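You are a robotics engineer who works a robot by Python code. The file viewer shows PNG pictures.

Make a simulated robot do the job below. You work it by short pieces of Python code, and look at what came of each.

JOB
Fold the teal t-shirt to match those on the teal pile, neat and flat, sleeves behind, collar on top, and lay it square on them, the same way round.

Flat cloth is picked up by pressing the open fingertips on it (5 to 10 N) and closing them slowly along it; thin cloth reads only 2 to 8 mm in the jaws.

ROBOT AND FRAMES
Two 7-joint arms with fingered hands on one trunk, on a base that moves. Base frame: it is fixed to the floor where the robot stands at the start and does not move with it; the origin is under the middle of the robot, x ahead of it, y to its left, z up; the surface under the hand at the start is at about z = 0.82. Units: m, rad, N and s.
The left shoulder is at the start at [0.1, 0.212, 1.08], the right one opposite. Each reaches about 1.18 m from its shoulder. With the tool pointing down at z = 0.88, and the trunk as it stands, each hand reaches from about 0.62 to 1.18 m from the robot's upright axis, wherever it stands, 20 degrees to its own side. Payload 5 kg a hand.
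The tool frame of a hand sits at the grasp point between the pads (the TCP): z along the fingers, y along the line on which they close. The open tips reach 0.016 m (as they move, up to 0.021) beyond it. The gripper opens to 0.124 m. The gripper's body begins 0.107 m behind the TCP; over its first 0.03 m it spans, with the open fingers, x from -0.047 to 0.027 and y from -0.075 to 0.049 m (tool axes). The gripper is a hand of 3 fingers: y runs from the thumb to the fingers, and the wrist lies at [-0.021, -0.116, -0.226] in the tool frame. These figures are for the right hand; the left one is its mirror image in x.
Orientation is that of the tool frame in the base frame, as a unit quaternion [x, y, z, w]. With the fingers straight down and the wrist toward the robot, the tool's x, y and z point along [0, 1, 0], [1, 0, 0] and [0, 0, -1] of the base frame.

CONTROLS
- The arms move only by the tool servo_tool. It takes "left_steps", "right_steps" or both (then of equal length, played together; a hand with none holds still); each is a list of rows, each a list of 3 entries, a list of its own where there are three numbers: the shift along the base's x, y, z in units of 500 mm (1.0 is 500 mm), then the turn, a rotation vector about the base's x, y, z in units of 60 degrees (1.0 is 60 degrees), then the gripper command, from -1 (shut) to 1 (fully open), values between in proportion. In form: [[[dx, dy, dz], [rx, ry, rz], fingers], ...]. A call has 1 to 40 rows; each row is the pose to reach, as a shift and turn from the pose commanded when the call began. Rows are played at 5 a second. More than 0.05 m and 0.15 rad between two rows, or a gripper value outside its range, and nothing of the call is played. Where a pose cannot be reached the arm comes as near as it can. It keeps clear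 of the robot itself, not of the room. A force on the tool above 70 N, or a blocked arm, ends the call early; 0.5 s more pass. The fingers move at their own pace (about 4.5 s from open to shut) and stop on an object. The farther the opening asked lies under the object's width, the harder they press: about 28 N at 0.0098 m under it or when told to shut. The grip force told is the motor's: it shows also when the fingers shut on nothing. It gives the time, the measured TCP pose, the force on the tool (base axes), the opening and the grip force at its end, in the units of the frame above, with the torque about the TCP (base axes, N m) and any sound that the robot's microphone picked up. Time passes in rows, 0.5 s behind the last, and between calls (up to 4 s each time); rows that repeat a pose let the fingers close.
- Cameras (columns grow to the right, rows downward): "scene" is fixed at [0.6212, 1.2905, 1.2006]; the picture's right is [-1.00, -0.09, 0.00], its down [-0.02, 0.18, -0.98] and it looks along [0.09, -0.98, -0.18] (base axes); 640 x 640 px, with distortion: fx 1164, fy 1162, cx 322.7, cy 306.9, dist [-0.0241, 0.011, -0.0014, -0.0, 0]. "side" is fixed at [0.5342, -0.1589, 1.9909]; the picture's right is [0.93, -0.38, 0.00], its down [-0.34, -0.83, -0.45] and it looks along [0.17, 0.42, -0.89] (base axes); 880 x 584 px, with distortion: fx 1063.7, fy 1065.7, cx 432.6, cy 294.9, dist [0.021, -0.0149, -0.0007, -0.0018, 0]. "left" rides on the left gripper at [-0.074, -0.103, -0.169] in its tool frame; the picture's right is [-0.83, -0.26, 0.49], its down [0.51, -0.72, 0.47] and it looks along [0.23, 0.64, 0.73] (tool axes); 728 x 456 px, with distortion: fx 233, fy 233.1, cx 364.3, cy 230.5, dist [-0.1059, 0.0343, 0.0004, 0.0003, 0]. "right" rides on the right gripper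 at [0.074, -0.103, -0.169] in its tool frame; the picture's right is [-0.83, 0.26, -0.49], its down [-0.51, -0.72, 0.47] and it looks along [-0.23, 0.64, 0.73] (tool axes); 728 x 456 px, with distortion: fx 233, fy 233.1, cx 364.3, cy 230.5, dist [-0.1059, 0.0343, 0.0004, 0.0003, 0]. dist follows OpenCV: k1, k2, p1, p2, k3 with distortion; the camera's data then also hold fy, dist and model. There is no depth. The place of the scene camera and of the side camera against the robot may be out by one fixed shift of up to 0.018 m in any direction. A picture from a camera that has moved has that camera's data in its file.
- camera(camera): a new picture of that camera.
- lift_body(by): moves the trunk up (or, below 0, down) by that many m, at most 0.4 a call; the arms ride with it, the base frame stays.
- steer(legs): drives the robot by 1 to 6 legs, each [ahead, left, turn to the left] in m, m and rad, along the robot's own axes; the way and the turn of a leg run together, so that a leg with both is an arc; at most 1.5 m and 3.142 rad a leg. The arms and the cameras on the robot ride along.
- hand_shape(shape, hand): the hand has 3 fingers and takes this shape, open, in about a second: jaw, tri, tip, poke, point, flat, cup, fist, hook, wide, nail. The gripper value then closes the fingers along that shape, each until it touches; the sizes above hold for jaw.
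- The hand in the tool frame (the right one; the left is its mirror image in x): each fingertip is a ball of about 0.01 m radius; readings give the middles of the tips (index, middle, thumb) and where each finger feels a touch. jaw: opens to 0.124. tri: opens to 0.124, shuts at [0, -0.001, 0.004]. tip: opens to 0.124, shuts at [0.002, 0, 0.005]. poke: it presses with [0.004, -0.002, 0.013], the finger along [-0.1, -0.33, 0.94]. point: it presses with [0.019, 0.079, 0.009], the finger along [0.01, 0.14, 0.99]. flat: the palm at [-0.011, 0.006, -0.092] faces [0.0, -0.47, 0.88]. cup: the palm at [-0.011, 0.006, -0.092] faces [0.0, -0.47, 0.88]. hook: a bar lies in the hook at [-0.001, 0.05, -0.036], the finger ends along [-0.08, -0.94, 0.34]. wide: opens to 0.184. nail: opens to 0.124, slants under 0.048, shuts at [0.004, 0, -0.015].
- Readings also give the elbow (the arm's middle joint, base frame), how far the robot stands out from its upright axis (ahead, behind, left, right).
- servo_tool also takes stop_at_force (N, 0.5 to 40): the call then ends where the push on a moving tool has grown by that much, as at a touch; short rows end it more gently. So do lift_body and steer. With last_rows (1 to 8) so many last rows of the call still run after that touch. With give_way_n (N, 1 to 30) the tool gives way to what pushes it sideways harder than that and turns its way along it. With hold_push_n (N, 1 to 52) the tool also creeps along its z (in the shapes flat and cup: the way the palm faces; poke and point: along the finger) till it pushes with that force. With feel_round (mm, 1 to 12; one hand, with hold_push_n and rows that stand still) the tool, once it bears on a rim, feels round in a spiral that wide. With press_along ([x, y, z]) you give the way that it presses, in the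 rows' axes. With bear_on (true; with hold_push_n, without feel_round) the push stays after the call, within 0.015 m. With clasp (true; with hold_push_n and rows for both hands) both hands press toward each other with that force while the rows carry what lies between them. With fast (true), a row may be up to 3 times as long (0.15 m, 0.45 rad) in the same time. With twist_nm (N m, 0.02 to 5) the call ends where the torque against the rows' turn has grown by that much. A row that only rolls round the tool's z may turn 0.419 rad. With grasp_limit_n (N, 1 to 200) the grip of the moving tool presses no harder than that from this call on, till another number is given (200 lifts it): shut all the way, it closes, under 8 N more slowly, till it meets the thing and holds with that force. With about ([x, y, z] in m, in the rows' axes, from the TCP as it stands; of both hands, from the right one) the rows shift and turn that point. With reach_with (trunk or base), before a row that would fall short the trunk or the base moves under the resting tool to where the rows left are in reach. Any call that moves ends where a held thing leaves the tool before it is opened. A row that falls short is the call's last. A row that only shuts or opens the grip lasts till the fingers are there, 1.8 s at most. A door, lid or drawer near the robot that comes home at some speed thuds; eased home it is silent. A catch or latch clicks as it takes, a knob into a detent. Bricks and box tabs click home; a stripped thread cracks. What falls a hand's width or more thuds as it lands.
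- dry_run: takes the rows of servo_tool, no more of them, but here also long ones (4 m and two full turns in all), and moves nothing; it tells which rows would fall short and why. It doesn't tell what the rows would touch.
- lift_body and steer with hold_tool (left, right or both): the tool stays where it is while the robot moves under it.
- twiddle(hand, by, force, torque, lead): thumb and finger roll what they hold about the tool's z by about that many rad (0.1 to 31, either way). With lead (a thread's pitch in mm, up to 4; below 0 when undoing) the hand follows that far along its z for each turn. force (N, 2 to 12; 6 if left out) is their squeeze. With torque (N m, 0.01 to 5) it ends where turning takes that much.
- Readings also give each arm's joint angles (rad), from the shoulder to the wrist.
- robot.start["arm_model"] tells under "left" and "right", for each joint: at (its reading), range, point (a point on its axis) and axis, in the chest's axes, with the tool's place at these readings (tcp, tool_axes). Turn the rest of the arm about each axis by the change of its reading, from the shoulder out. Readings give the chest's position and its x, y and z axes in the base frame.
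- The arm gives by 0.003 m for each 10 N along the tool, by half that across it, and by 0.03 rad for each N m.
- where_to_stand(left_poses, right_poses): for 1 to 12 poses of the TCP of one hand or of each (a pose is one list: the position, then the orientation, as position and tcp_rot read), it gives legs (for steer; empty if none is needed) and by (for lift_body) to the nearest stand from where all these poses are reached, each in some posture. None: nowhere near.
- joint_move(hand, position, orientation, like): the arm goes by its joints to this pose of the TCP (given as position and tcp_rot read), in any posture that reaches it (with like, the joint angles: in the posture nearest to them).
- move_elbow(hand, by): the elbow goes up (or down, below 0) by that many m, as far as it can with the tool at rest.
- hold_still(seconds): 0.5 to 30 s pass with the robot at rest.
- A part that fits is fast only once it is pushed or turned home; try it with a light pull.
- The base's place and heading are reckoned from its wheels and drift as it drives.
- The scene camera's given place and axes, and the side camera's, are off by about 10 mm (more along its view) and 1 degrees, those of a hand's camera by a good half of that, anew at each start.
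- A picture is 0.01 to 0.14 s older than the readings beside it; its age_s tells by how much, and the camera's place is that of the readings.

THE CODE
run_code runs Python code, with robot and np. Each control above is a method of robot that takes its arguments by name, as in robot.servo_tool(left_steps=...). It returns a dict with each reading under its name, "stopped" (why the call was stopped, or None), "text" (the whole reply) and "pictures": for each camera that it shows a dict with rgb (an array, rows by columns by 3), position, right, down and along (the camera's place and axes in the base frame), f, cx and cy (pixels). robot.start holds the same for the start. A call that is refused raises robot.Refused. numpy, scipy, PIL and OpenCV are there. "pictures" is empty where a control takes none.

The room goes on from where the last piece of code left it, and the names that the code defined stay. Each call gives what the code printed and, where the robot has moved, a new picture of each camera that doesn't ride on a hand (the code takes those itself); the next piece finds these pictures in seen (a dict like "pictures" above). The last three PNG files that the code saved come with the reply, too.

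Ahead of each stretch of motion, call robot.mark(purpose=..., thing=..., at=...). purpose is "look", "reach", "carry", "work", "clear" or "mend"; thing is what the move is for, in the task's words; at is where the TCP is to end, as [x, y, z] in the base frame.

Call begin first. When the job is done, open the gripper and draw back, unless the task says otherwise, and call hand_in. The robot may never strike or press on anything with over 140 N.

Request:
begin()

```text
The code runs in /workdir/runs/start0.
clock: 0.0
left_position: [0.5873, 0.4526, 1.1313]
left_tcp_rot: [0.706, 0.708, 0.004, 0.001]
left_force: [0.0, 0.0, 0.0]
left_torque: [0.0, 0.0, 0.0]
left_gripper_width: 0.1238
left_gripper_force: 0.0
left_shape: jaw
left_fingertips: [[-0.009, 0.0708, 0.0051], [0.0164, 0.0724, 0.0043], [-0.0001, -0.0721, 0.0022]]
left_joint angles: [1.787, 1.396, -0.41, 2.077, 1.475, -1.728, 0.574]
left_elbow: [0.203, 0.68, 1.07]
right_position: [0.6509, -0.0553, 1.0912]
right_tcp_rot: [0.708, 0.707, 0.001, 0.0]
right_force: [0.0, 0.0, 0.0]
right_torque: [0.0, 0.0, 0.0]
right_gripper_width: 0.1237
right_gripper_force: 0.0
right_shape: jaw
right_fingertips: [[0.0086, 0.0711, 0.0043], [-0.0164, 0.0713, 0.005], [0.0002, -0.0716, 0.0019]]
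right_joint angles: [2.536, 0.719, -1.374, 2.122, 1.358, -1.681, 1.368]
right_elbow: [0.4611, -0.5001, 1.2098]
trunk travel left (down, up): [-0.268, 0.295]
robot x, y, heading: [0.001, -0.0026, 0.0]
stands out: [0.75, 0.3, 0.77, 0.58]
chest position: [0.0843, -0.0001, 1.0917]
chest axes: [[0.804, -0.0001, -0.5946], [0.0001, 1.0, 0.0], [0.5946, 0.0, 0.804]]
at 0 s; pictures: scene, side
```

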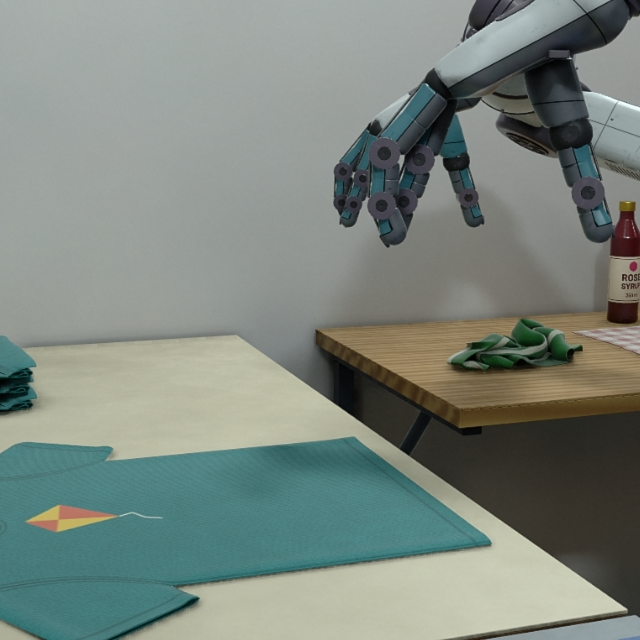

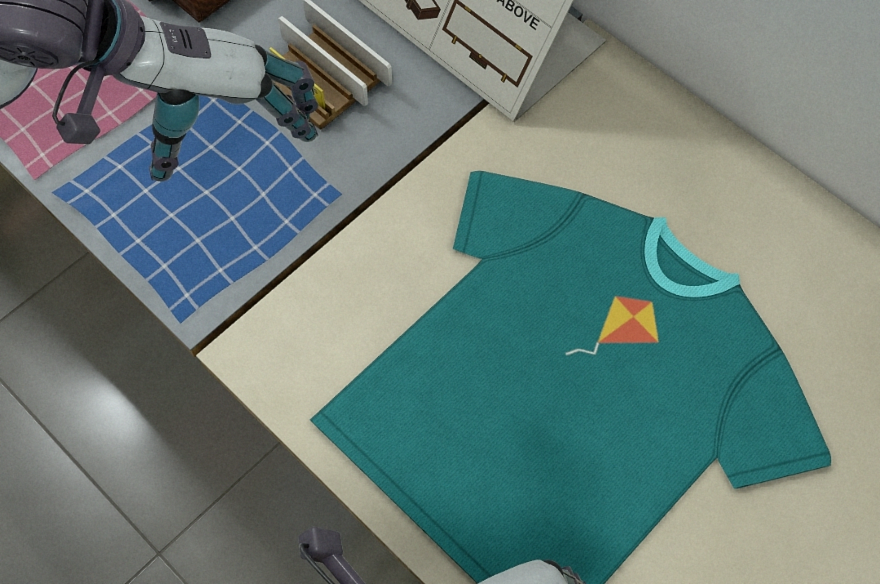

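```python
from PIL import Image
import cv2
print(robot.start.keys())
for k,v in robot.start['pictures'].items():
    print(k, {a:b for a,b in v.items() if a!='rgb'})
P={}
for c in ['left','right']:
    r=robot.camera(camera=c)
    p=r['pictures'][c]; P[c]=p
    print({a:b for a,b in p.items() if a!='rgb'})
    Image.fromarray(p['rgb']).resize((1456,912),Image.LANCZOS).save(c+'.png')
print(robot.start['arm_model'])
```

```text
dict_keys(['stopped', 'text', 'clock', 'left_position', 'left_tcp_rot', 'left_force', 'left_torque', 'left_gripper_width', 'left_gripper_force', 'left_shape', 'left_fingertips', 'left_joint angles', 'left_elbow', 'right_position', 'right_tcp_rot', 'right_force', 'right_torque', 'right_gripper_width', 'right_gripper_force', 'right_shape', 'right_fingertips', 'right_joint angles', 'right_elbow', 'trunk travel left (down, up)', 'robot x, y, heading', 'stands out', 'chest position', 'chest axes', 'pictures', 'arm_model'])
scene {'position': array([0.6212, 1.2905, 1.2006]), 'right': array([-0.9956, -0.0933,  0.    ]), 'down': array([-0.0166,  0.1774, -0.984 ]), 'along': array([ 0.0918, -0.9797, -0.1781]), 'f': 1164.0, 'cx': 322.7, 'cy': 306.9, 'fy': 1162.0, 'dist': array([-0.0241,  0.011 , -0.0014, -0.    ,  0.    ]), 'model': 'radial', 'age_s': 0.093}
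right {'position': array([0.5483, 0.0189, 1.2598]), 'right': array([ 0.259 , -0.8318,  0.4909]), 'down': array([-0.7207, -0.5049, -0.4751]), 'along': array([ 0.643 , -0.2307, -0.7303]), 'f': 233.0, 'cx': 364.3, 'cy': 230.5, 'fy': 233.1, 'dist': array([-0.1059,  0.0343,  0.0004,  0.0003,  0.    ]), 'model': 'radial', 'age_s': 0.094}
left {'position': array([0.4827, 0.3785, 1.2984]), 'right': array([-0.2551, -0.8272, -0.5007]), 'down': array([-0.7187,  0.5086, -0.474 ]), 'along': array([ 0.6468,  0.2389, -0.7242]), 'f': 233.0, 'cx': 364.3, 'cy': 230.5, 'fy': 233.1, 'dist': array([-0.1059,  0.0343,  0.0004,  0.0003,  0.    ]), 'model': 'radial', 'age_s': 0.082}
side {'position': array([ 0.5342, -0.1589,  1.9909]), 'right': array([ 0.9259, -0.3777,  0.    ]), 'down': array([-0.3373, -0.8269, -0.45  ]), 'along': array([ 0.1699,  0.4166, -0.893 ]), 'f': 1063.7, 'cx': 432.6, 'cy': 294.9, 'fy': 1065.7, 'dist': array([ 0.021 , -0.0149, -0.0007, -0.0018,  0.    ]), 'model': 'radial', 'age_s': 0.07}
{'position': array([0.4827, 0.3785, 1.2984]), 'right': array([-0.2551, -0.8272, -0.5007]), 'down': array([-0.7187,  0.5086, -0.474 ]), 'along': array([ 0.6468,  0.2389, -0.7242]), 'f': 233.0, 'cx': 364.3, 'cy': 230.5, 'fy': 233.1, 'dist': array([-0.1059,  0.0343,  0.0004,  0.0003,  0.    ]), 'model': 'radial', 'age_s': 0.082}
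{'position': array([0.5483, 0.0189, 1.2598]), 'right': array([ 0.259 , -0.8318,  0.4909]), 'down': array([-0.7207, -0.5049, -0.4751]), 'along': array([ 0.643 , -0.2307, -0.7303]), 'f': 233.0, 'cx': 364.3, 'cy': 230.5, 'fy': 233.1, 'dist': array([-0.1059,  0.0343,  0.0004,  0.0003,  0.    ]), 'model': 'radial', 'age_s': 0.094}
{'left': {'at': [1.78687, 1.39644, -0.4105, 2.07712, 1.47515, -1.72857, 0.57439], 'range': [[-1.15192, 2.96706], [-0.40143, 2.56563], [-2.56563, 2.56563], [0.03491, 2.51327], [-2.86234, 2.86234], [-2.00713, 2.00713], [-3.00197, 3.00197]], 'point': [[0.02, 0.1279, 0.0], [0.02, 0.2117, 0.0], [0.0443, 0.3531, 0.0053], [0.1078, 0.6804, 0.053], [0.1279, 0.6341, 0.1898], [0.1525, 0.4725, 0.4417], [0.2053, 0.4728, 0.4264]], 'axis': [[0.0, -1.0, 0.0], [-0.2143, 0.0, 0.9768], [-0.1695, -0.9848, -0.0372], [0.9675, -0.1591, -0.1963], [-0.0817, 0.5381, -0.8389], [-0.1456, -0.8391, -0.5241], [-0.9609, -0.0062, 0.2769]], 'slides': [False, False, False, False, False, False, False], 'tcp': [0.3806, 0.4527, 0.3309], 'tool_axes': [[-0.0057, 1.0, 0.0024], [0.7994, 0.0031, 0.6008], [0.6008, 0.0054, -0.7994]]}, 'right': {'at': [2.53527, 0.7189, -1.3734, 2.12162, 1.35717, -1.68023, 1.36869], 'range': [[-1.15192, 2.96706], [-0.40143, 2.56563], [-2.56563, 2.56563], [0.03491, 2.51327], [-2.86234, 2.86234], [-2.00713, 2.00713], [-3.00197, 3.00197]], 'point': [[0.02, -0.128, 0.0], [0.02, -0.2117, 0.0], [0.0815, -0.3062, 0.0887], [0.2326, -0.5003, 0.3189], [0.2428, -0.369, 0.3815], [0.2283, -0.0767, 0.4487], [0.2811, -0.0767, 0.4331]], 'axis': [[0.0, -1.0, 0.0], [0.8217, 0.0, -0.5699], [0.4289, -0.6585, 0.6184], [-0.8794, -0.1476, 0.4527], [-0.0482, 0.9735, 0.2237], [0.2766, -0.2022, 0.9395], [0.9593, 0.0002, -0.2824]], 'slides': [False, False, False, False, False, False, False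], 'tcp': [0.4557, -0.0552, 0.3367], 'tool_axes': [[0.0002, 1.0, 0.0014], [0.8028, -0.001, 0.5962], [0.5962, 0.001, -0.8028]]}}
at 0 s; pictures: left.png, right.png
```

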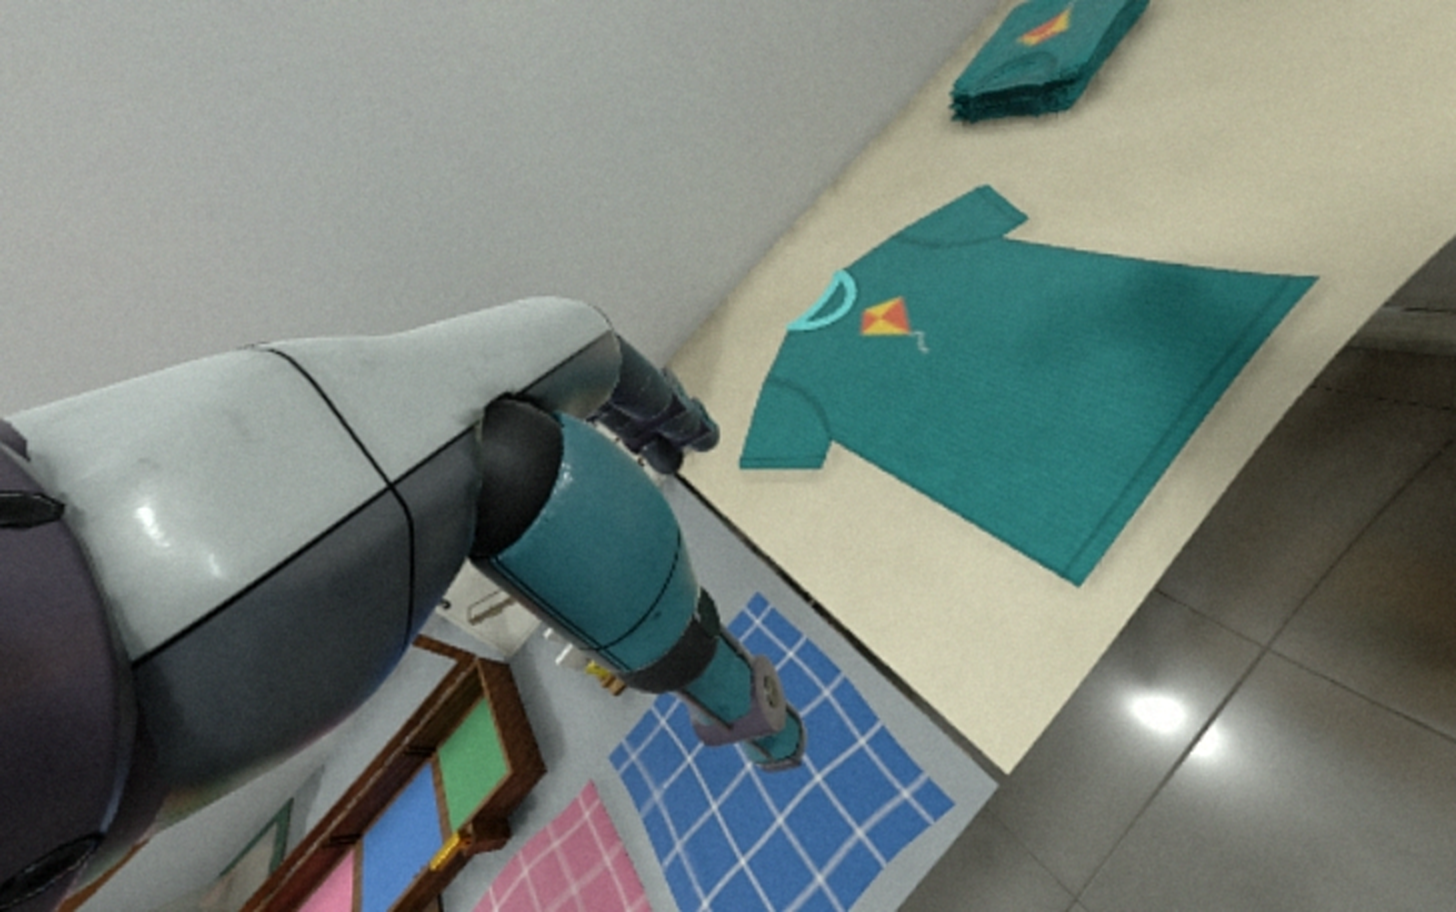

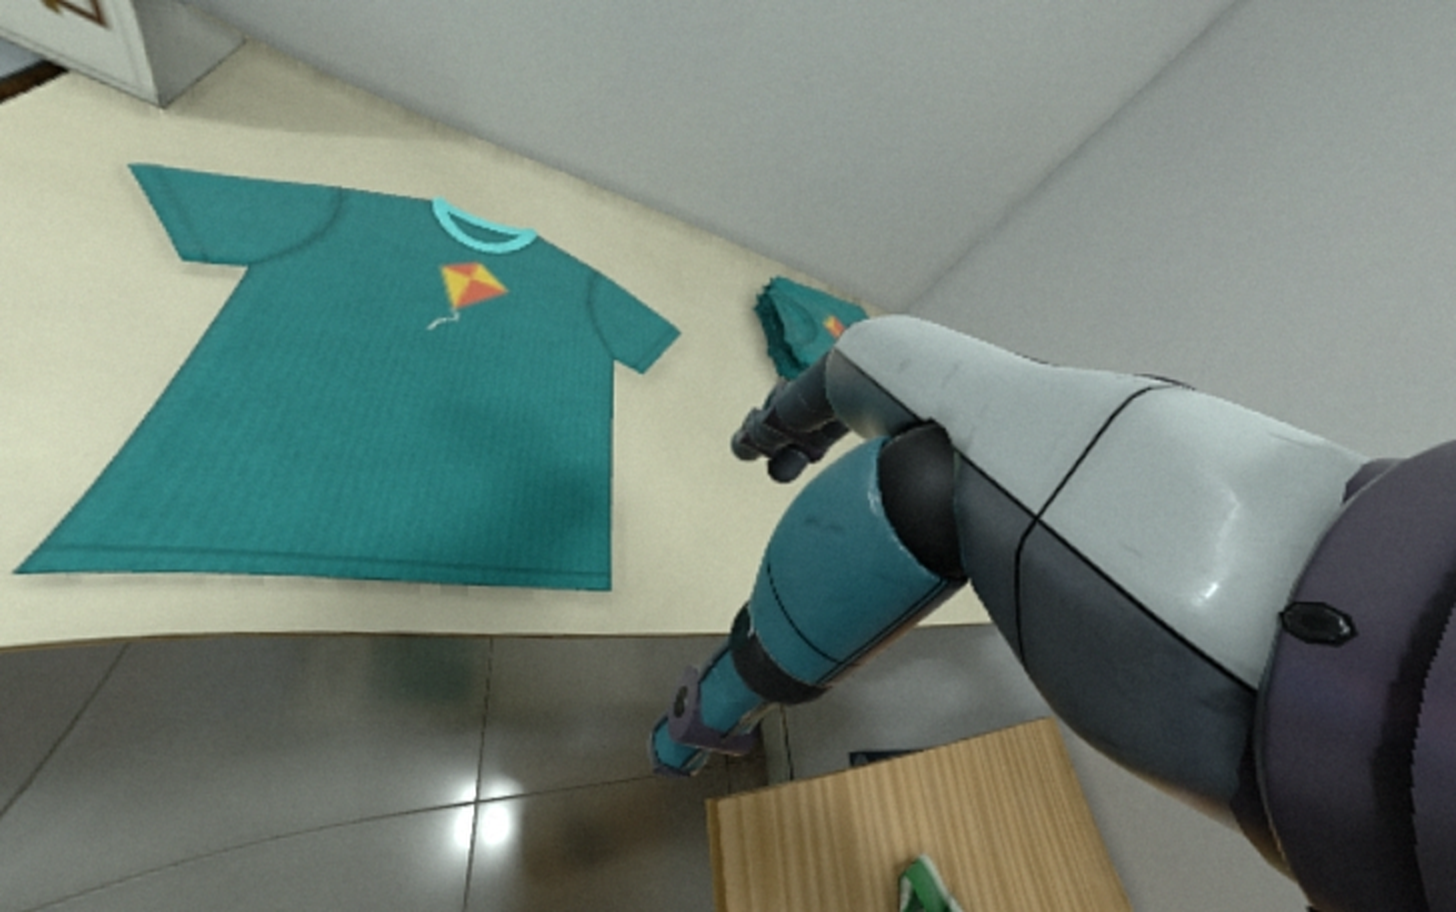

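```python
def camR(p): return np.stack([p['right'],p['down'],p['along']]).astype(float)
def K_(p): return np.array([[p['f'],0,p['cx']],[0,p.get('fy',p['f']),p['cy']],[0,0,1.]])
def proj(p,X):
    X=np.asarray(X,float); sh=X.shape[:-1]
    Xc=(X.reshape(-1,3)-p['position'])@camR(p).T
    z=np.maximum(Xc[:,2],1e-6); x=Xc[:,0]/z; y=Xc[:,1]/z
    k1,k2,p1,p2,k3=p['dist']; r2=x*x+y*y
    d=1+k1*r2+k2*r2**2+k3*r2**3
    xd=x*d+2*p1*x*y+p2*(r2+2*x*x); yd=y*d+p1*(r2+2*y*y)+2*p2*x*y
    u=p['f']*xd+p['cx']; v=p.get('fy',p['f'])*yd+p['cy']
    bad=(Xc[:,2]<0.01)|(r2>6)
    u[bad]=-1e4; v[bad]=-1e4
    return np.stack([u,v],-1).reshape(*sh,2)
def ray(p,uv):
    uv=np.array(uv,float).reshape(-1,1,2)
    n=cv2.undistortPointsIter(uv,K_(p),np.array(p['dist'],float),None,None,(cv2.TERM_CRITERIA_COUNT|cv2.TERM_CRITERIA_EPS,100,1e-9)).reshape(-1,2)
    d=np.c_[n,np.ones(len(n))]@camR(p)
    return d/np.linalg.norm(d,axis=1,keepdims=True)
def bp(p,uv,z=0.82):
    d=ray(p,uv); t=(z-p['position'][2])/d[:,2]
    return p['position']+d*t[:,None]
def tri(obs):
    A=np.zeros((3,3)); b=np.zeros(3)
    for p,uv in obs:
        d=ray(p,uv)[0]; M=np.eye(3)-np.outer(d,d); A+=M; b+=M@p['position']
    X=np.linalg.solve(A,b)
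    return X,[np.round(proj(p,X)-np.array(uv),1) for p,uv in obs]
def ortho(p,xr=(0.3,1.4),yr=(-1.0,0.7),z=0.82,res=0.0015,grid=0.1):
    xs=np.arange(xr[1],xr[0],-res); ys=np.arange(yr[1],yr[0],-res)
    Y,X=np.meshgrid(ys,xs)
    uv=proj(p,np.stack([X,Y,np.full_like(X,z)],-1)).astype(np.float32)
    im=cv2.remap(np.ascontiguousarray(p['rgb']),uv[...,0],uv[...,1],cv2.INTER_CUBIC)
    if grid:
        ov=im.copy()
        for x in np.arange(np.ceil(xr[0]/grid)*grid,xr[1],grid):
            r=int(round((xr[1]-x)/res)); cv2.line(ov,(0,r),(im.shape[1],r),(255,255,255),1); cv2.putText(im,'%.2f'%x,(2,r-2),0,0.45,(255,0,0),1);cv2.putText(ov,'%.2f'%x,(2,r-2),0,0.45,(255,0,0),1)
        for y in np.arange(np.ceil(yr[0]/grid)*grid,yr[1],grid):
            c=int(round((yr[1]-y)/res)); cv2.line(ov,(c,0),(c,im.shape[0]),(255,255,255),1); cv2.putText(im,'%.2f'%y,(c+2,12),0,0.45,(255,0,0),1);cv2.putText(ov,'%.2f'%y,(c+2,12),0,0.45,(255,0,0),1)
        im=cv2.addWeighted(im,0.7,ov,0.3,0)
    return im
def save(im,n): Image.fromarray(im).save(n)
S0=robot.start['pictures']
for c in ['left','right','side']:
    save(ortho(S0[c]),'o_'+c+'.png')
```

```text
at 0 s; pictures: o_left.png, o_right.png, o_side.png
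```

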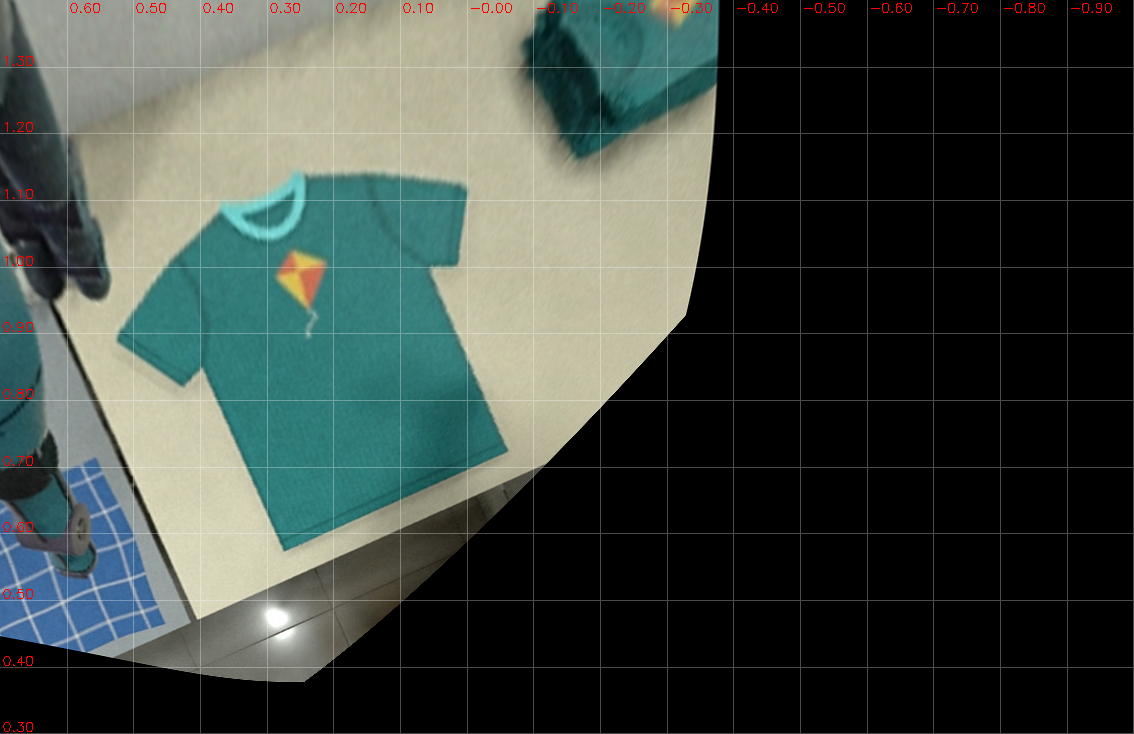

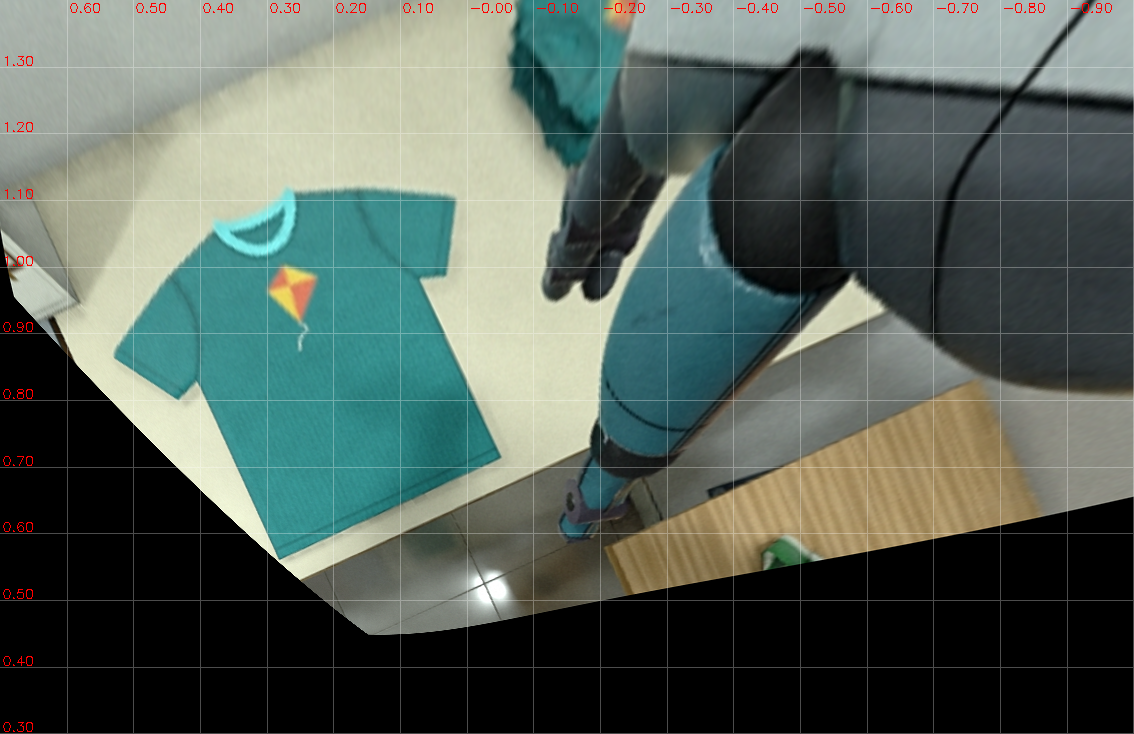

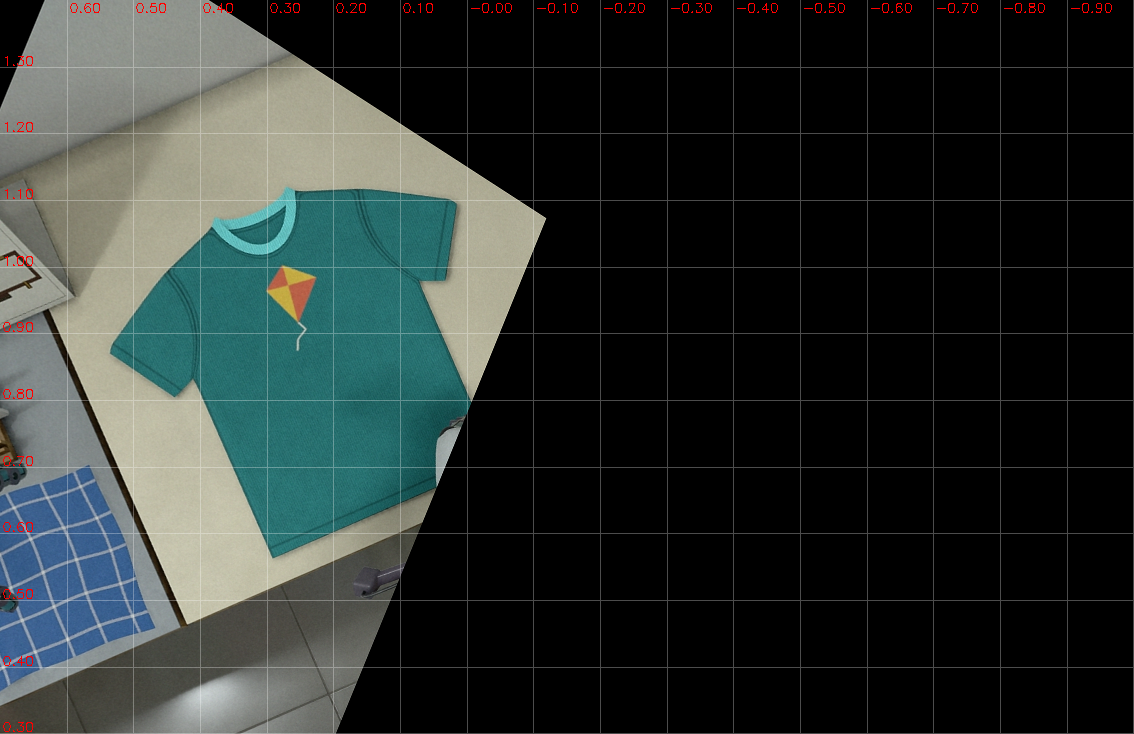

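```python
def crop(p,box,s,name):
    im=Image.fromarray(p['rgb'] if isinstance(p,dict) else p).crop(box)
    im=im.resize((int(im.width*s),int(im.height*s)),Image.BICUBIC); im.save(name); return im
def avg(c,n=6):
    ims=[];
    for i in range(n):
        p=robot.camera(camera=c)['pictures'][c]; ims.append(p['rgb'].astype(float))
    p=dict(p); p['rgb']=np.clip(np.mean(ims,0),0,255).astype(np.uint8); return p
L0=avg('left'); R0=avg('right'); SC0=avg('scene'); SD0=avg('side')
crop(L0,(455,0,595,80),8,'a.png'); crop(R0,(360,120,460,210),8,'b.png'); crop(SC0,(0,320,120,440),7,'c.png')
```

```text
at 0 s; pictures: a.png, b.png, c.png
```

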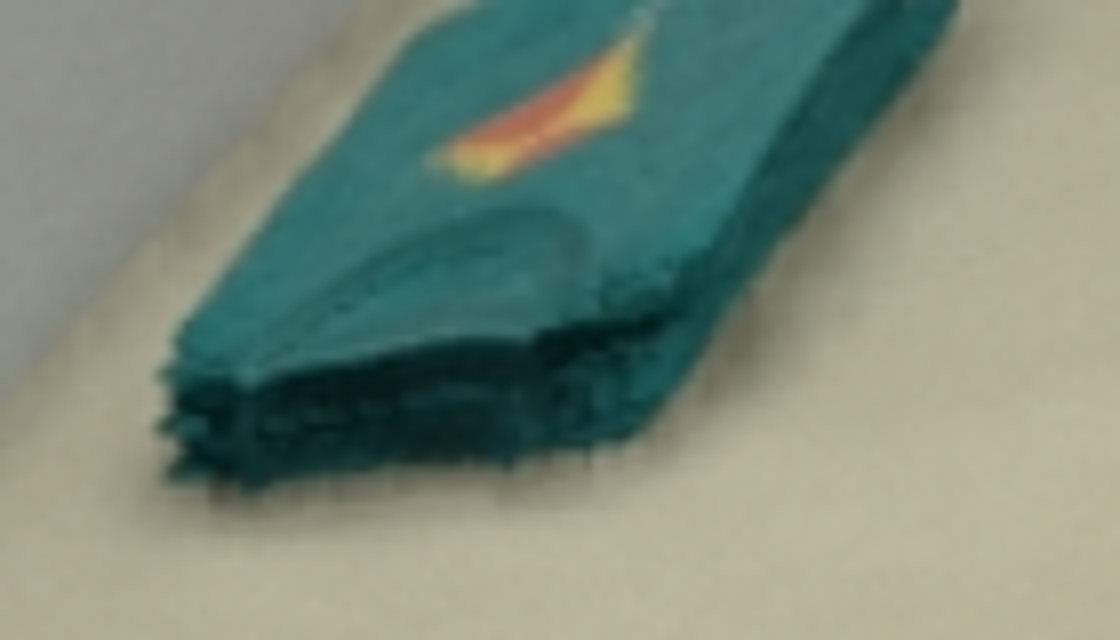

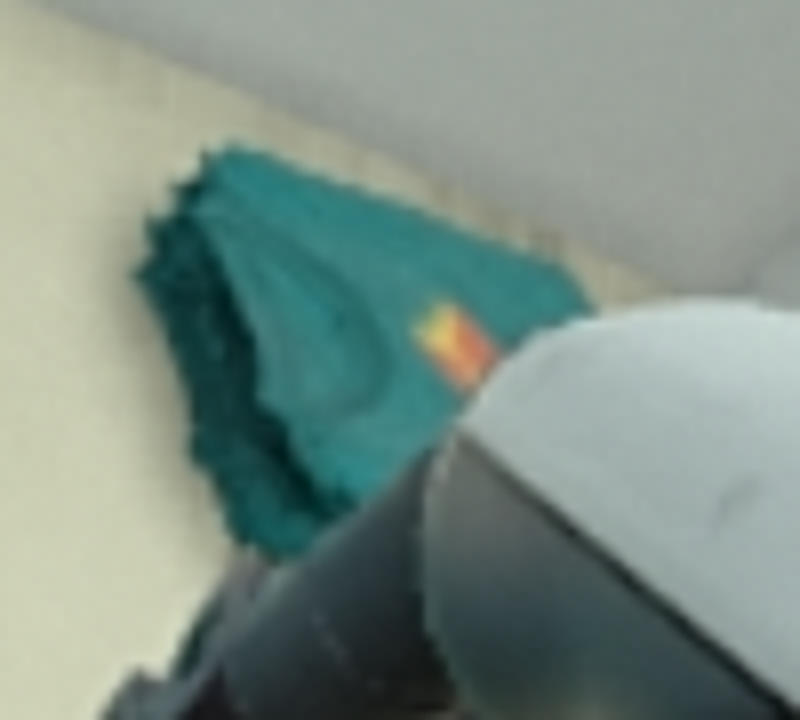

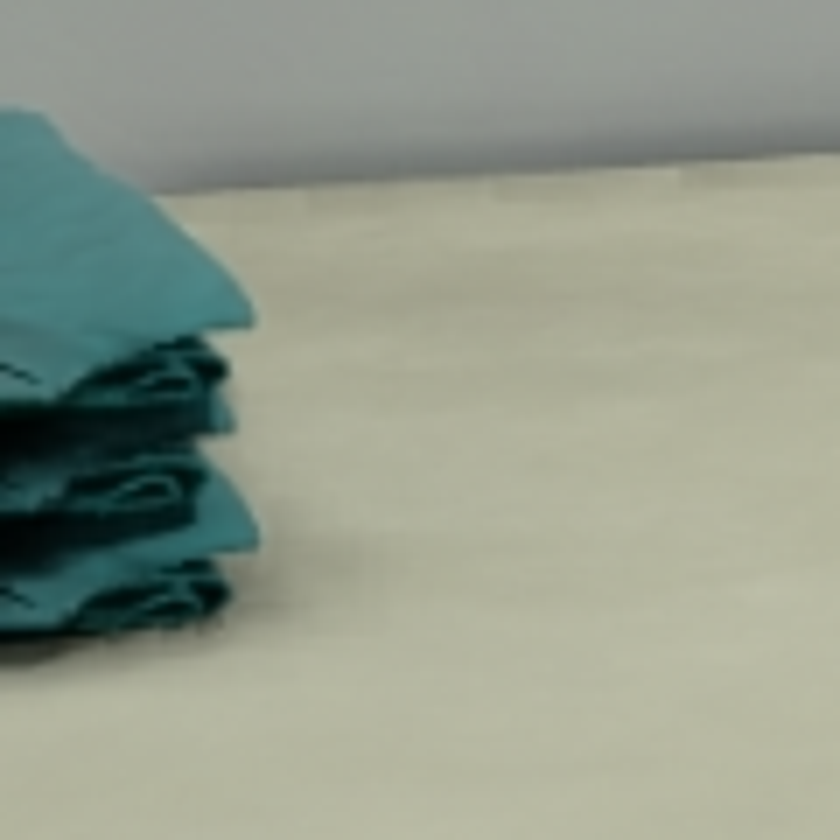

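```python
def gridcrop(p,box,s,name,step=20):
    im=np.array(Image.fromarray(p['rgb']).crop(box).resize((int((box[2]-box[0])*s),int((box[3]-box[1])*s)),Image.BICUBIC))
    ov=im.copy()
    for u in range((box[0]//step+1)*step,box[2],step):
        c=int((u+0.5-box[0])*s); cv2.line(ov,(c,0),(c,im.shape[0]),(255,255,255),1)
        for I in (im,ov): cv2.putText(I,str(u),(c+2,12),0,0.4,(255,0,0),1)
    for v in range((box[1]//step+1)*step,box[3],step):
        r=int((v+0.5-box[1])*s); cv2.line(ov,(0,r),(im.shape[1],r),(255,255,255),1)
        for I in (im,ov): cv2.putText(I,str(v),(2,r-2),0,0.4,(255,0,0),1)
    save(cv2.addWeighted(im,0.75,ov,0.25,0),name)
def tealmask(rgb):
    f=rgb.astype(int); return ((f[...,1]-f[...,0])>30)&((f[...,2]-f[...,0])>25)&((f[...,1]-f[...,2])>-25)
for n,p in [('L',L0),('R',R0),('SC',SC0),('SD',SD0)]:
    m=tealmask(p['rgb']).astype(np.uint8)
    cs,_=cv2.findContours(m,cv2.RETR_EXTERNAL,cv2.CHAIN_APPROX_NONE)
    c=max(cs,key=cv2.contourArea)
    print(n,cv2.approxPolyDP(c,2.0,True).reshape(-1,2).tolist())
```

```text
L [[491, 93], [417, 136], [409, 150], [393, 163], [394, 167], [381, 193], [370, 233], [409, 233], [414, 221], [418, 220], [539, 292], [656, 139], [595, 134], [503, 120], [501, 118], [512, 108]]
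R [[65, 83], [91, 129], [122, 132], [123, 136], [77, 203], [9, 286], [103, 285], [304, 294], [306, 181], [321, 186], [339, 166], [333, 160], [271, 120], [266, 114], [244, 111], [221, 99], [209, 100]]
SC [[490, 541], [353, 437], [116, 461], [105, 460], [112, 449], [106, 446], [26, 442], [14, 445], [0, 454], [0, 618], [45, 639], [116, 639], [128, 630], [130, 632], [167, 615], [172, 610], [174, 612], [181, 609], [181, 606], [192, 599], [196, 601], [195, 596], [174, 588], [176, 584], [487, 544]]
SD [[311, 419], [477, 582], [529, 560], [552, 559], [560, 566], [569, 565], [586, 583], [603, 583], [715, 458], [734, 487], [830, 463], [828, 450], [781, 350], [741, 290], [738, 274], [719, 270], [695, 256], [673, 235], [664, 217], [650, 218], [572, 190], [482, 171], [470, 174], [453, 246], [459, 251], [479, 257], [479, 263]]
at 0 s; pictures: none, as the robot has not moved
```

```python
np.set_printoptions(precision=4,suppress=True,linewidth=150)
pts={'hemL':[(L0,(540,293)),(R0,(7,286.5)),(SC0,(491,544)),(SD0,(310,419.5))],
'hemR':[(L0,(659,138.5)),(R0,(305,295)),(SC0,(354,436.5))],
'pitL':[(L0,(416,220)),(R0,(123.5,133)),(SC0,(174,586)),(SD0,(481,259.5))],
'pitR':[(L0,(501,118.5)),(R0,(306,179.5)),(SC0,(105,461)),(SD0,(717,458))],
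'cuffLlo':[(L0,(410.5,234)),(R0,(91,130)),(SC0,(199,598)),(SD0,(453,249))],
'cuffRlo':[(L0,(513.5,109)),(R0,(321,187)),(SC0,(113,447)),(SD0,(735,488))],
'cuffLhi':[(L0,(369.5,234)),(R0,(63.5,81.5)),(SD0,(472,171))],
'cuffRhi':[(L0,(493,92)),(R0,(340,166)),(SC0,(22,442)),(SD0,(831,463))]}
for k,o in pts.items():
    X,e=tri(o); print(k,X,[x.tolist() for x in e])
    print('    ',[bp(p,uv,0.822)[0][:2] for p,uv in o])
gridcrop(L0,(455,0,595,80),8,'a.png',10); gridcrop(R0,(360,120,460,210),8,'b.png',10)
```

```text
hemL [0.5655 0.2848 0.8115] [[-3.9, 8.3], [8.0, -2.7], [-3.1, -10.2], [3.9, 6.8]]
     [array([0.5729, 0.2732]), array([0.5612, 0.2801]), array([0.5655, 0.3355]), array([0.5637, 0.2904])]
hemR [ 0.7178 -0.0573  0.8073] [[-2.7, 7.8], [1.6, 1.5], [-6.7, -8.2]]
     [array([ 0.7222, -0.0588]), array([ 0.7135, -0.0507]), array([0.7042, 0.025 ])]
pitL [0.8338 0.4066 0.8159] [[-0.5, 6.8], [2.5, 0.2], [-8.5, -14.0], [2.4, 3.6]]
     [array([0.8468, 0.3968]), array([0.8275, 0.4036]), array([0.8176, 0.4469]), array([0.8314, 0.4094])]
pitR [0.9844 0.0702 0.8136] [[-0.9, 6.4], [0.7, 1.3], [-4.2, -12.7], [2.9, 1.1]]
     [array([0.9952, 0.059 ]), array([0.9789, 0.0725]), array([0.9596, 0.14  ]), array([0.9788, 0.0709])]
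cuffLlo [0.8064 0.4341 0.8167] [[-0.5, 6.2], [3.5, -0.1], [-7.5, -11.8], [1.8, 3.2]]
     [array([0.8182, 0.4254]), array([0.7998, 0.4311]), array([0.7936, 0.4669]), array([0.8047, 0.4365])]
cuffRlo [0.9859 0.0301 0.8171] [[-0.5, 6.2], [-0.2, 1.0], [-3.8, -12.0], [4.2, 1.4]]
     [array([1.0006, 0.0175]), array([0.9844, 0.0309]), array([0.9647, 0.0903]), array([0.9804, 0.0324])]
cuffLhi [0.8664 0.5217 0.8351] [[0.7, 2.8], [2.0, -5.4], [-0.3, 3.7]]
     [array([0.8871, 0.5248]), array([0.8632, 0.5277]), array([0.8726, 0.5345])]
cuffRhi [1.1    0.0149 0.8167] [[-1.0, 5.6], [0.1, 1.6], [-4.3, -13.0], [2.3, 1.8]]
     [array([1.1135, 0.0015]), array([1.0993, 0.0175]), array([1.0706, 0.082 ]), array([1.096 , 0.0168])]
at 0 s; pictures: a.png, b.png
```

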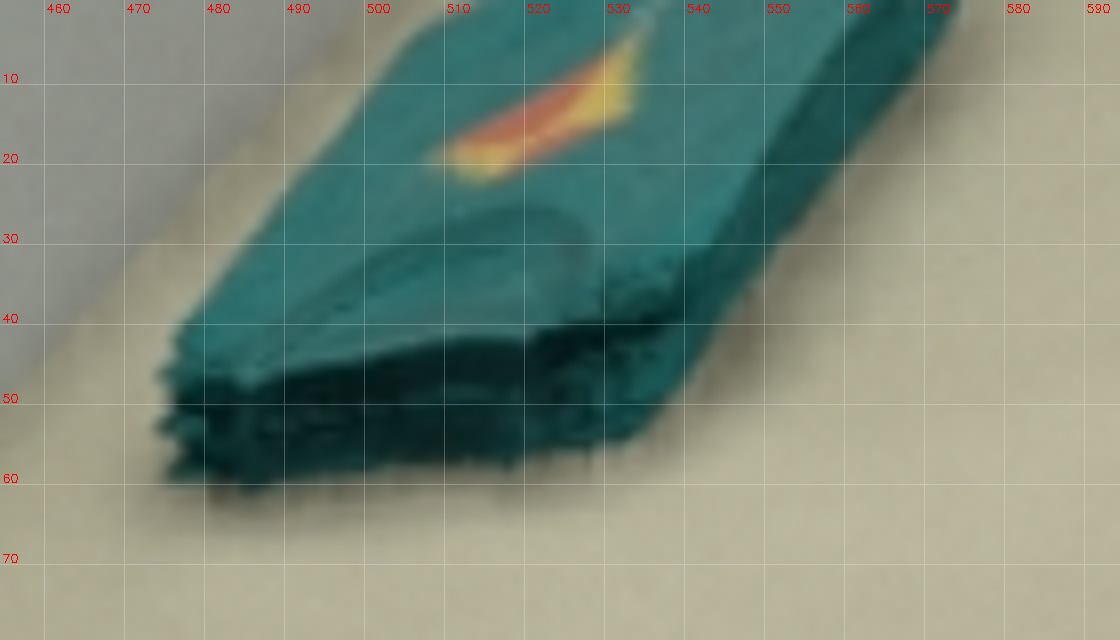

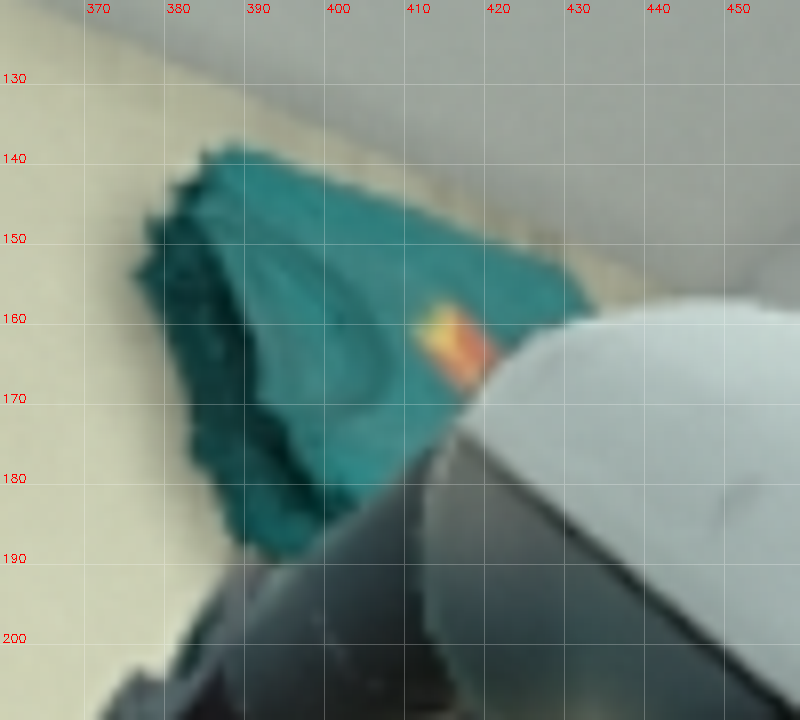

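```python
from scipy.optimize import least_squares
from scipy.spatial.transform import Rotation as Rot
def adj(p,d):
    q=dict(p); Rm=Rot.from_rotvec(d[3:]).as_matrix()
    q['position']=p['position']+d[:3]
    for k in ('right','down','along'): q[k]=Rm@p[k]
    return q
cams=[L0,R0,SC0,SD0]; idx={id(c):i for i,c in enumerate(cams)}
pts2=dict(pts)
pts2['tablecorner']=[(L0,(503,386.5)),(SC0,(628,611)),(SD0,(196,354))]
names=list(pts2)
X0=np.array([tri(pts2[n])[0] for n in names])
sig=np.array([[.005]*3+[.009]*3]*2+[[.012]*3+[.016]*3]*2)
def res(x):
    D=x[:24].reshape(4,6); zc=x[24]; X=x[25:].reshape(-1,3); r=[(D/sig).ravel(),[(zc-0.824)/0.005]]
    cs=[adj(c,d) for c,d in zip(cams,D)]
    for n,Xi in zip(names,X):
        for p,uv in pts2[n]:
            i=idx[id(p)]; r.append((proj(cs[i],Xi)-np.array(uv))/(0.7 if i<2 else 1.5))
        r.append([(Xi[2]-zc+(0.004 if n=='tablecorner' else 0))/0.002])
    return np.concatenate(r)
so=least_squares(res,np.r_[np.zeros(24),0.822,X0.ravel()],loss='soft_l1')
D=so.x[:24].reshape(4,6); print(D, so.x[24], np.sqrt(np.mean(so.fun**2)))
XP=dict(zip(names,so.x[25:].reshape(-1,3)))
for n in names: print(n,XP[n])
La,Ra,SCa,SDa=[adj(c,d) for c,d in zip(cams,D)]
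h=XP['hemL']-XP['hemR']; print('hem',np.linalg.norm(h),np.degrees(np.arctan2(h[1],h[0]))-90)
for a,b in [('hemL','pitL'),('hemR','pitR')]:
    h=XP[b]-XP[a]; print(np.linalg.norm(h),np.degrees(np.arctan2(h[1],h[0])))
TH=np.radians(24.5)
Uv=np.array([np.cos(TH),np.sin(TH),0]); Vv=np.array([-np.sin(TH),np.cos(TH),0]); Zv=np.array([0,0,1.])
def T2B(u,v,z): return np.asarray(u)[...,None]*Uv+np.asarray(v)[...,None]*Vv+np.asarray(z)[...,None]*Zv
def B2T(X): X=np.asarray(X); return np.stack([X@Uv,X@Vv,X[...,2]],-1)
def orthoT(p,ur=(0.5,1.35),vr=(-1.0,0.45),z=0.822,res=0.00125,grid=0.05):
    us=np.arange(ur[1],ur[0],-res); vs=np.arange(vr[1],vr[0],-res)
    V,U=np.meshgrid(vs,us)
    uv=proj(p,T2B(U,V,np.full_like(U,z))).astype(np.float32)
    im=cv2.remap(np.ascontiguousarray(p['rgb']),uv[...,0],uv[...,1],cv2.INTER_CUBIC)
    if grid:
        ov=im.copy()
        for x in np.arange(np.ceil(ur[0]/grid)*grid,ur[1],grid):
            r=int(round((ur[1]-x)/res)); cv2.line(ov,(0,r),(im.shape[1],r),(255,255,255),1)
            for I in (im,ov): cv2.putText(I,'%.2f'%x,(2,r-2),0,0.38,(255,0,0),1)
        for y in np.arange(np.ceil(vr[0]/grid)*grid,vr[1],grid):
            c=int(round((vr[1]-y)/res)); cv2.line(ov,(c,0),(c,im.shape[0]),(255,255,255),1)
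            for I in (im,ov): cv2.putText(I,('%.2f'%y).replace('0.','.'),(c+2,12),0,0.38,(255,0,0),1)
        im=cv2.addWeighted(im,0.78,ov,0.22,0)
    return im
save(orthoT(SDa,ur=(0.55,1.3),vr=(-0.5,0.3),res=0.0008),'a.png')
save(orthoT(La,ur=(0.85,1.35),vr=(-1.05,-0.45),z=0.88,res=0.0008),'b.png')
save(orthoT(Ra,ur=(0.85,1.35),vr=(-1.05,-0.45),z=0.88,res=0.0008),'c.png')
```

```text
[[-0.0025  0.0051 -0.0035 -0.0082  0.0064  0.0029]
 [ 0.0013 -0.0026 -0.0002  0.0026 -0.0054 -0.0077]
 [ 0.0038 -0.004   0.0139 -0.0085  0.0022  0.0022]
 [ 0.0022 -0.0039  0.     -0.0063 -0.0054  0.012 ]] 0.8255367678499351 0.42800070380027994
hemL [0.5667 0.2769 0.8251]
hemR [ 0.7154 -0.0525  0.8255]
pitL [0.8327 0.399  0.8253]
pitR [0.9844 0.0662 0.8239]
cuffLlo [0.8053 0.4258 0.8264]
cuffRlo [0.9864 0.0263 0.8264]
cuffLhi [0.8711 0.5238 0.8254]
cuffRhi [1.1006 0.0115 0.8258]
tablecorner [0.4663 0.4058 0.8221]
hem 0.3614553183737097 24.296694954718575
0.2926489165248007 24.6464050564017
0.29398548796024376 23.812993866876074
at 0 s; pictures: a.png, b.png, c.png
```

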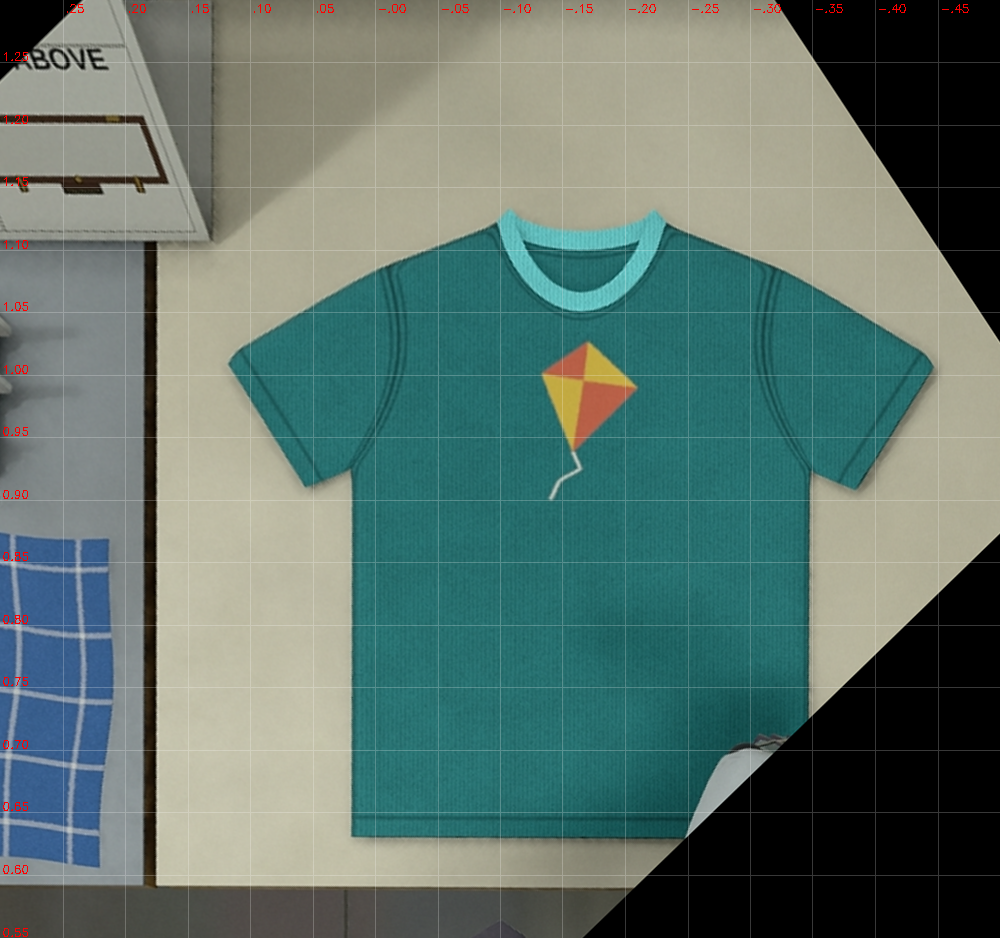

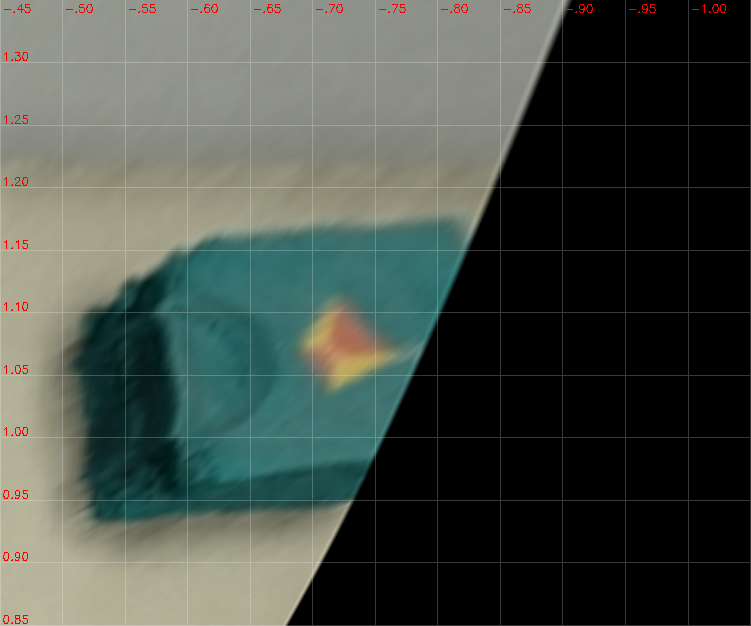

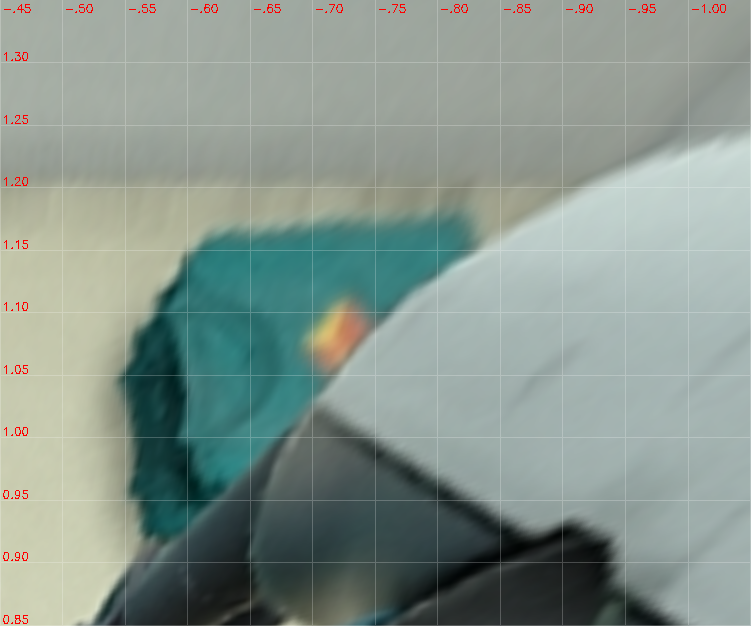

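```python
for n,o in {'wood_nearcorner':[(Ra,(353,400)),(SCa,(460,409))],'wood_farcorner':[(Ra,(527,359)),(SCa,(316,329))],
 'sign_front':[(Ra,(81,53)),(SDa,(515,120))],'sign_back':[(Ra,(123,20)),(SDa,(606,40))]}.items():
    X,e=tri(o); print(n,X,B2T(X),e)
print('table far corner',B2T(bp(SCa,(237,335),0.822)))
print('wall',B2T(bp(SDa,[(640,58),(870,222)],0.822)))
Image.fromarray(R0['rgb']).resize((1456,912),Image.BICUBIC).save('a.png')
save(orthoT(Ra,ur=(-0.2,1.4),vr=(-1.4,0.4),z=0.75,res=0.002,grid=0.1),'b.png')
save(orthoT(La,ur=(-0.2,1.4),vr=(-0.8,1.2),z=0.82,res=0.002,grid=0.1),'c.png')
```

```text
wood_nearcorner [ 0.5833 -0.2071  0.8226] [ 0.4449 -0.4304  0.8226] [array([ 0.5, -1.5]), array([1.9, 0.2])]
wood_farcorner [ 0.8329 -0.7834  0.8137] [ 0.433  -1.0582  0.8137] [array([ 0.3, -0.5]), array([0.9, 0.5])]
sign_front [0.9562 0.5784 0.8237] [1.11   0.1297 0.8237] [array([-0.3, -0.1]), array([0.2, 0.1])]
sign_back [1.1297 0.6579 0.8213] [1.3009 0.1302 0.8213] [array([-0.4, -0.2]), array([0.3, 0.2])]
table far corner [[ 0.5948 -1.0137  0.822 ]]
wall [[ 1.3089  0.0766  0.822 ]
 [ 1.3094 -0.2993  0.822 ]]
at 0 s; pictures: a.png, b.png, c.png
```

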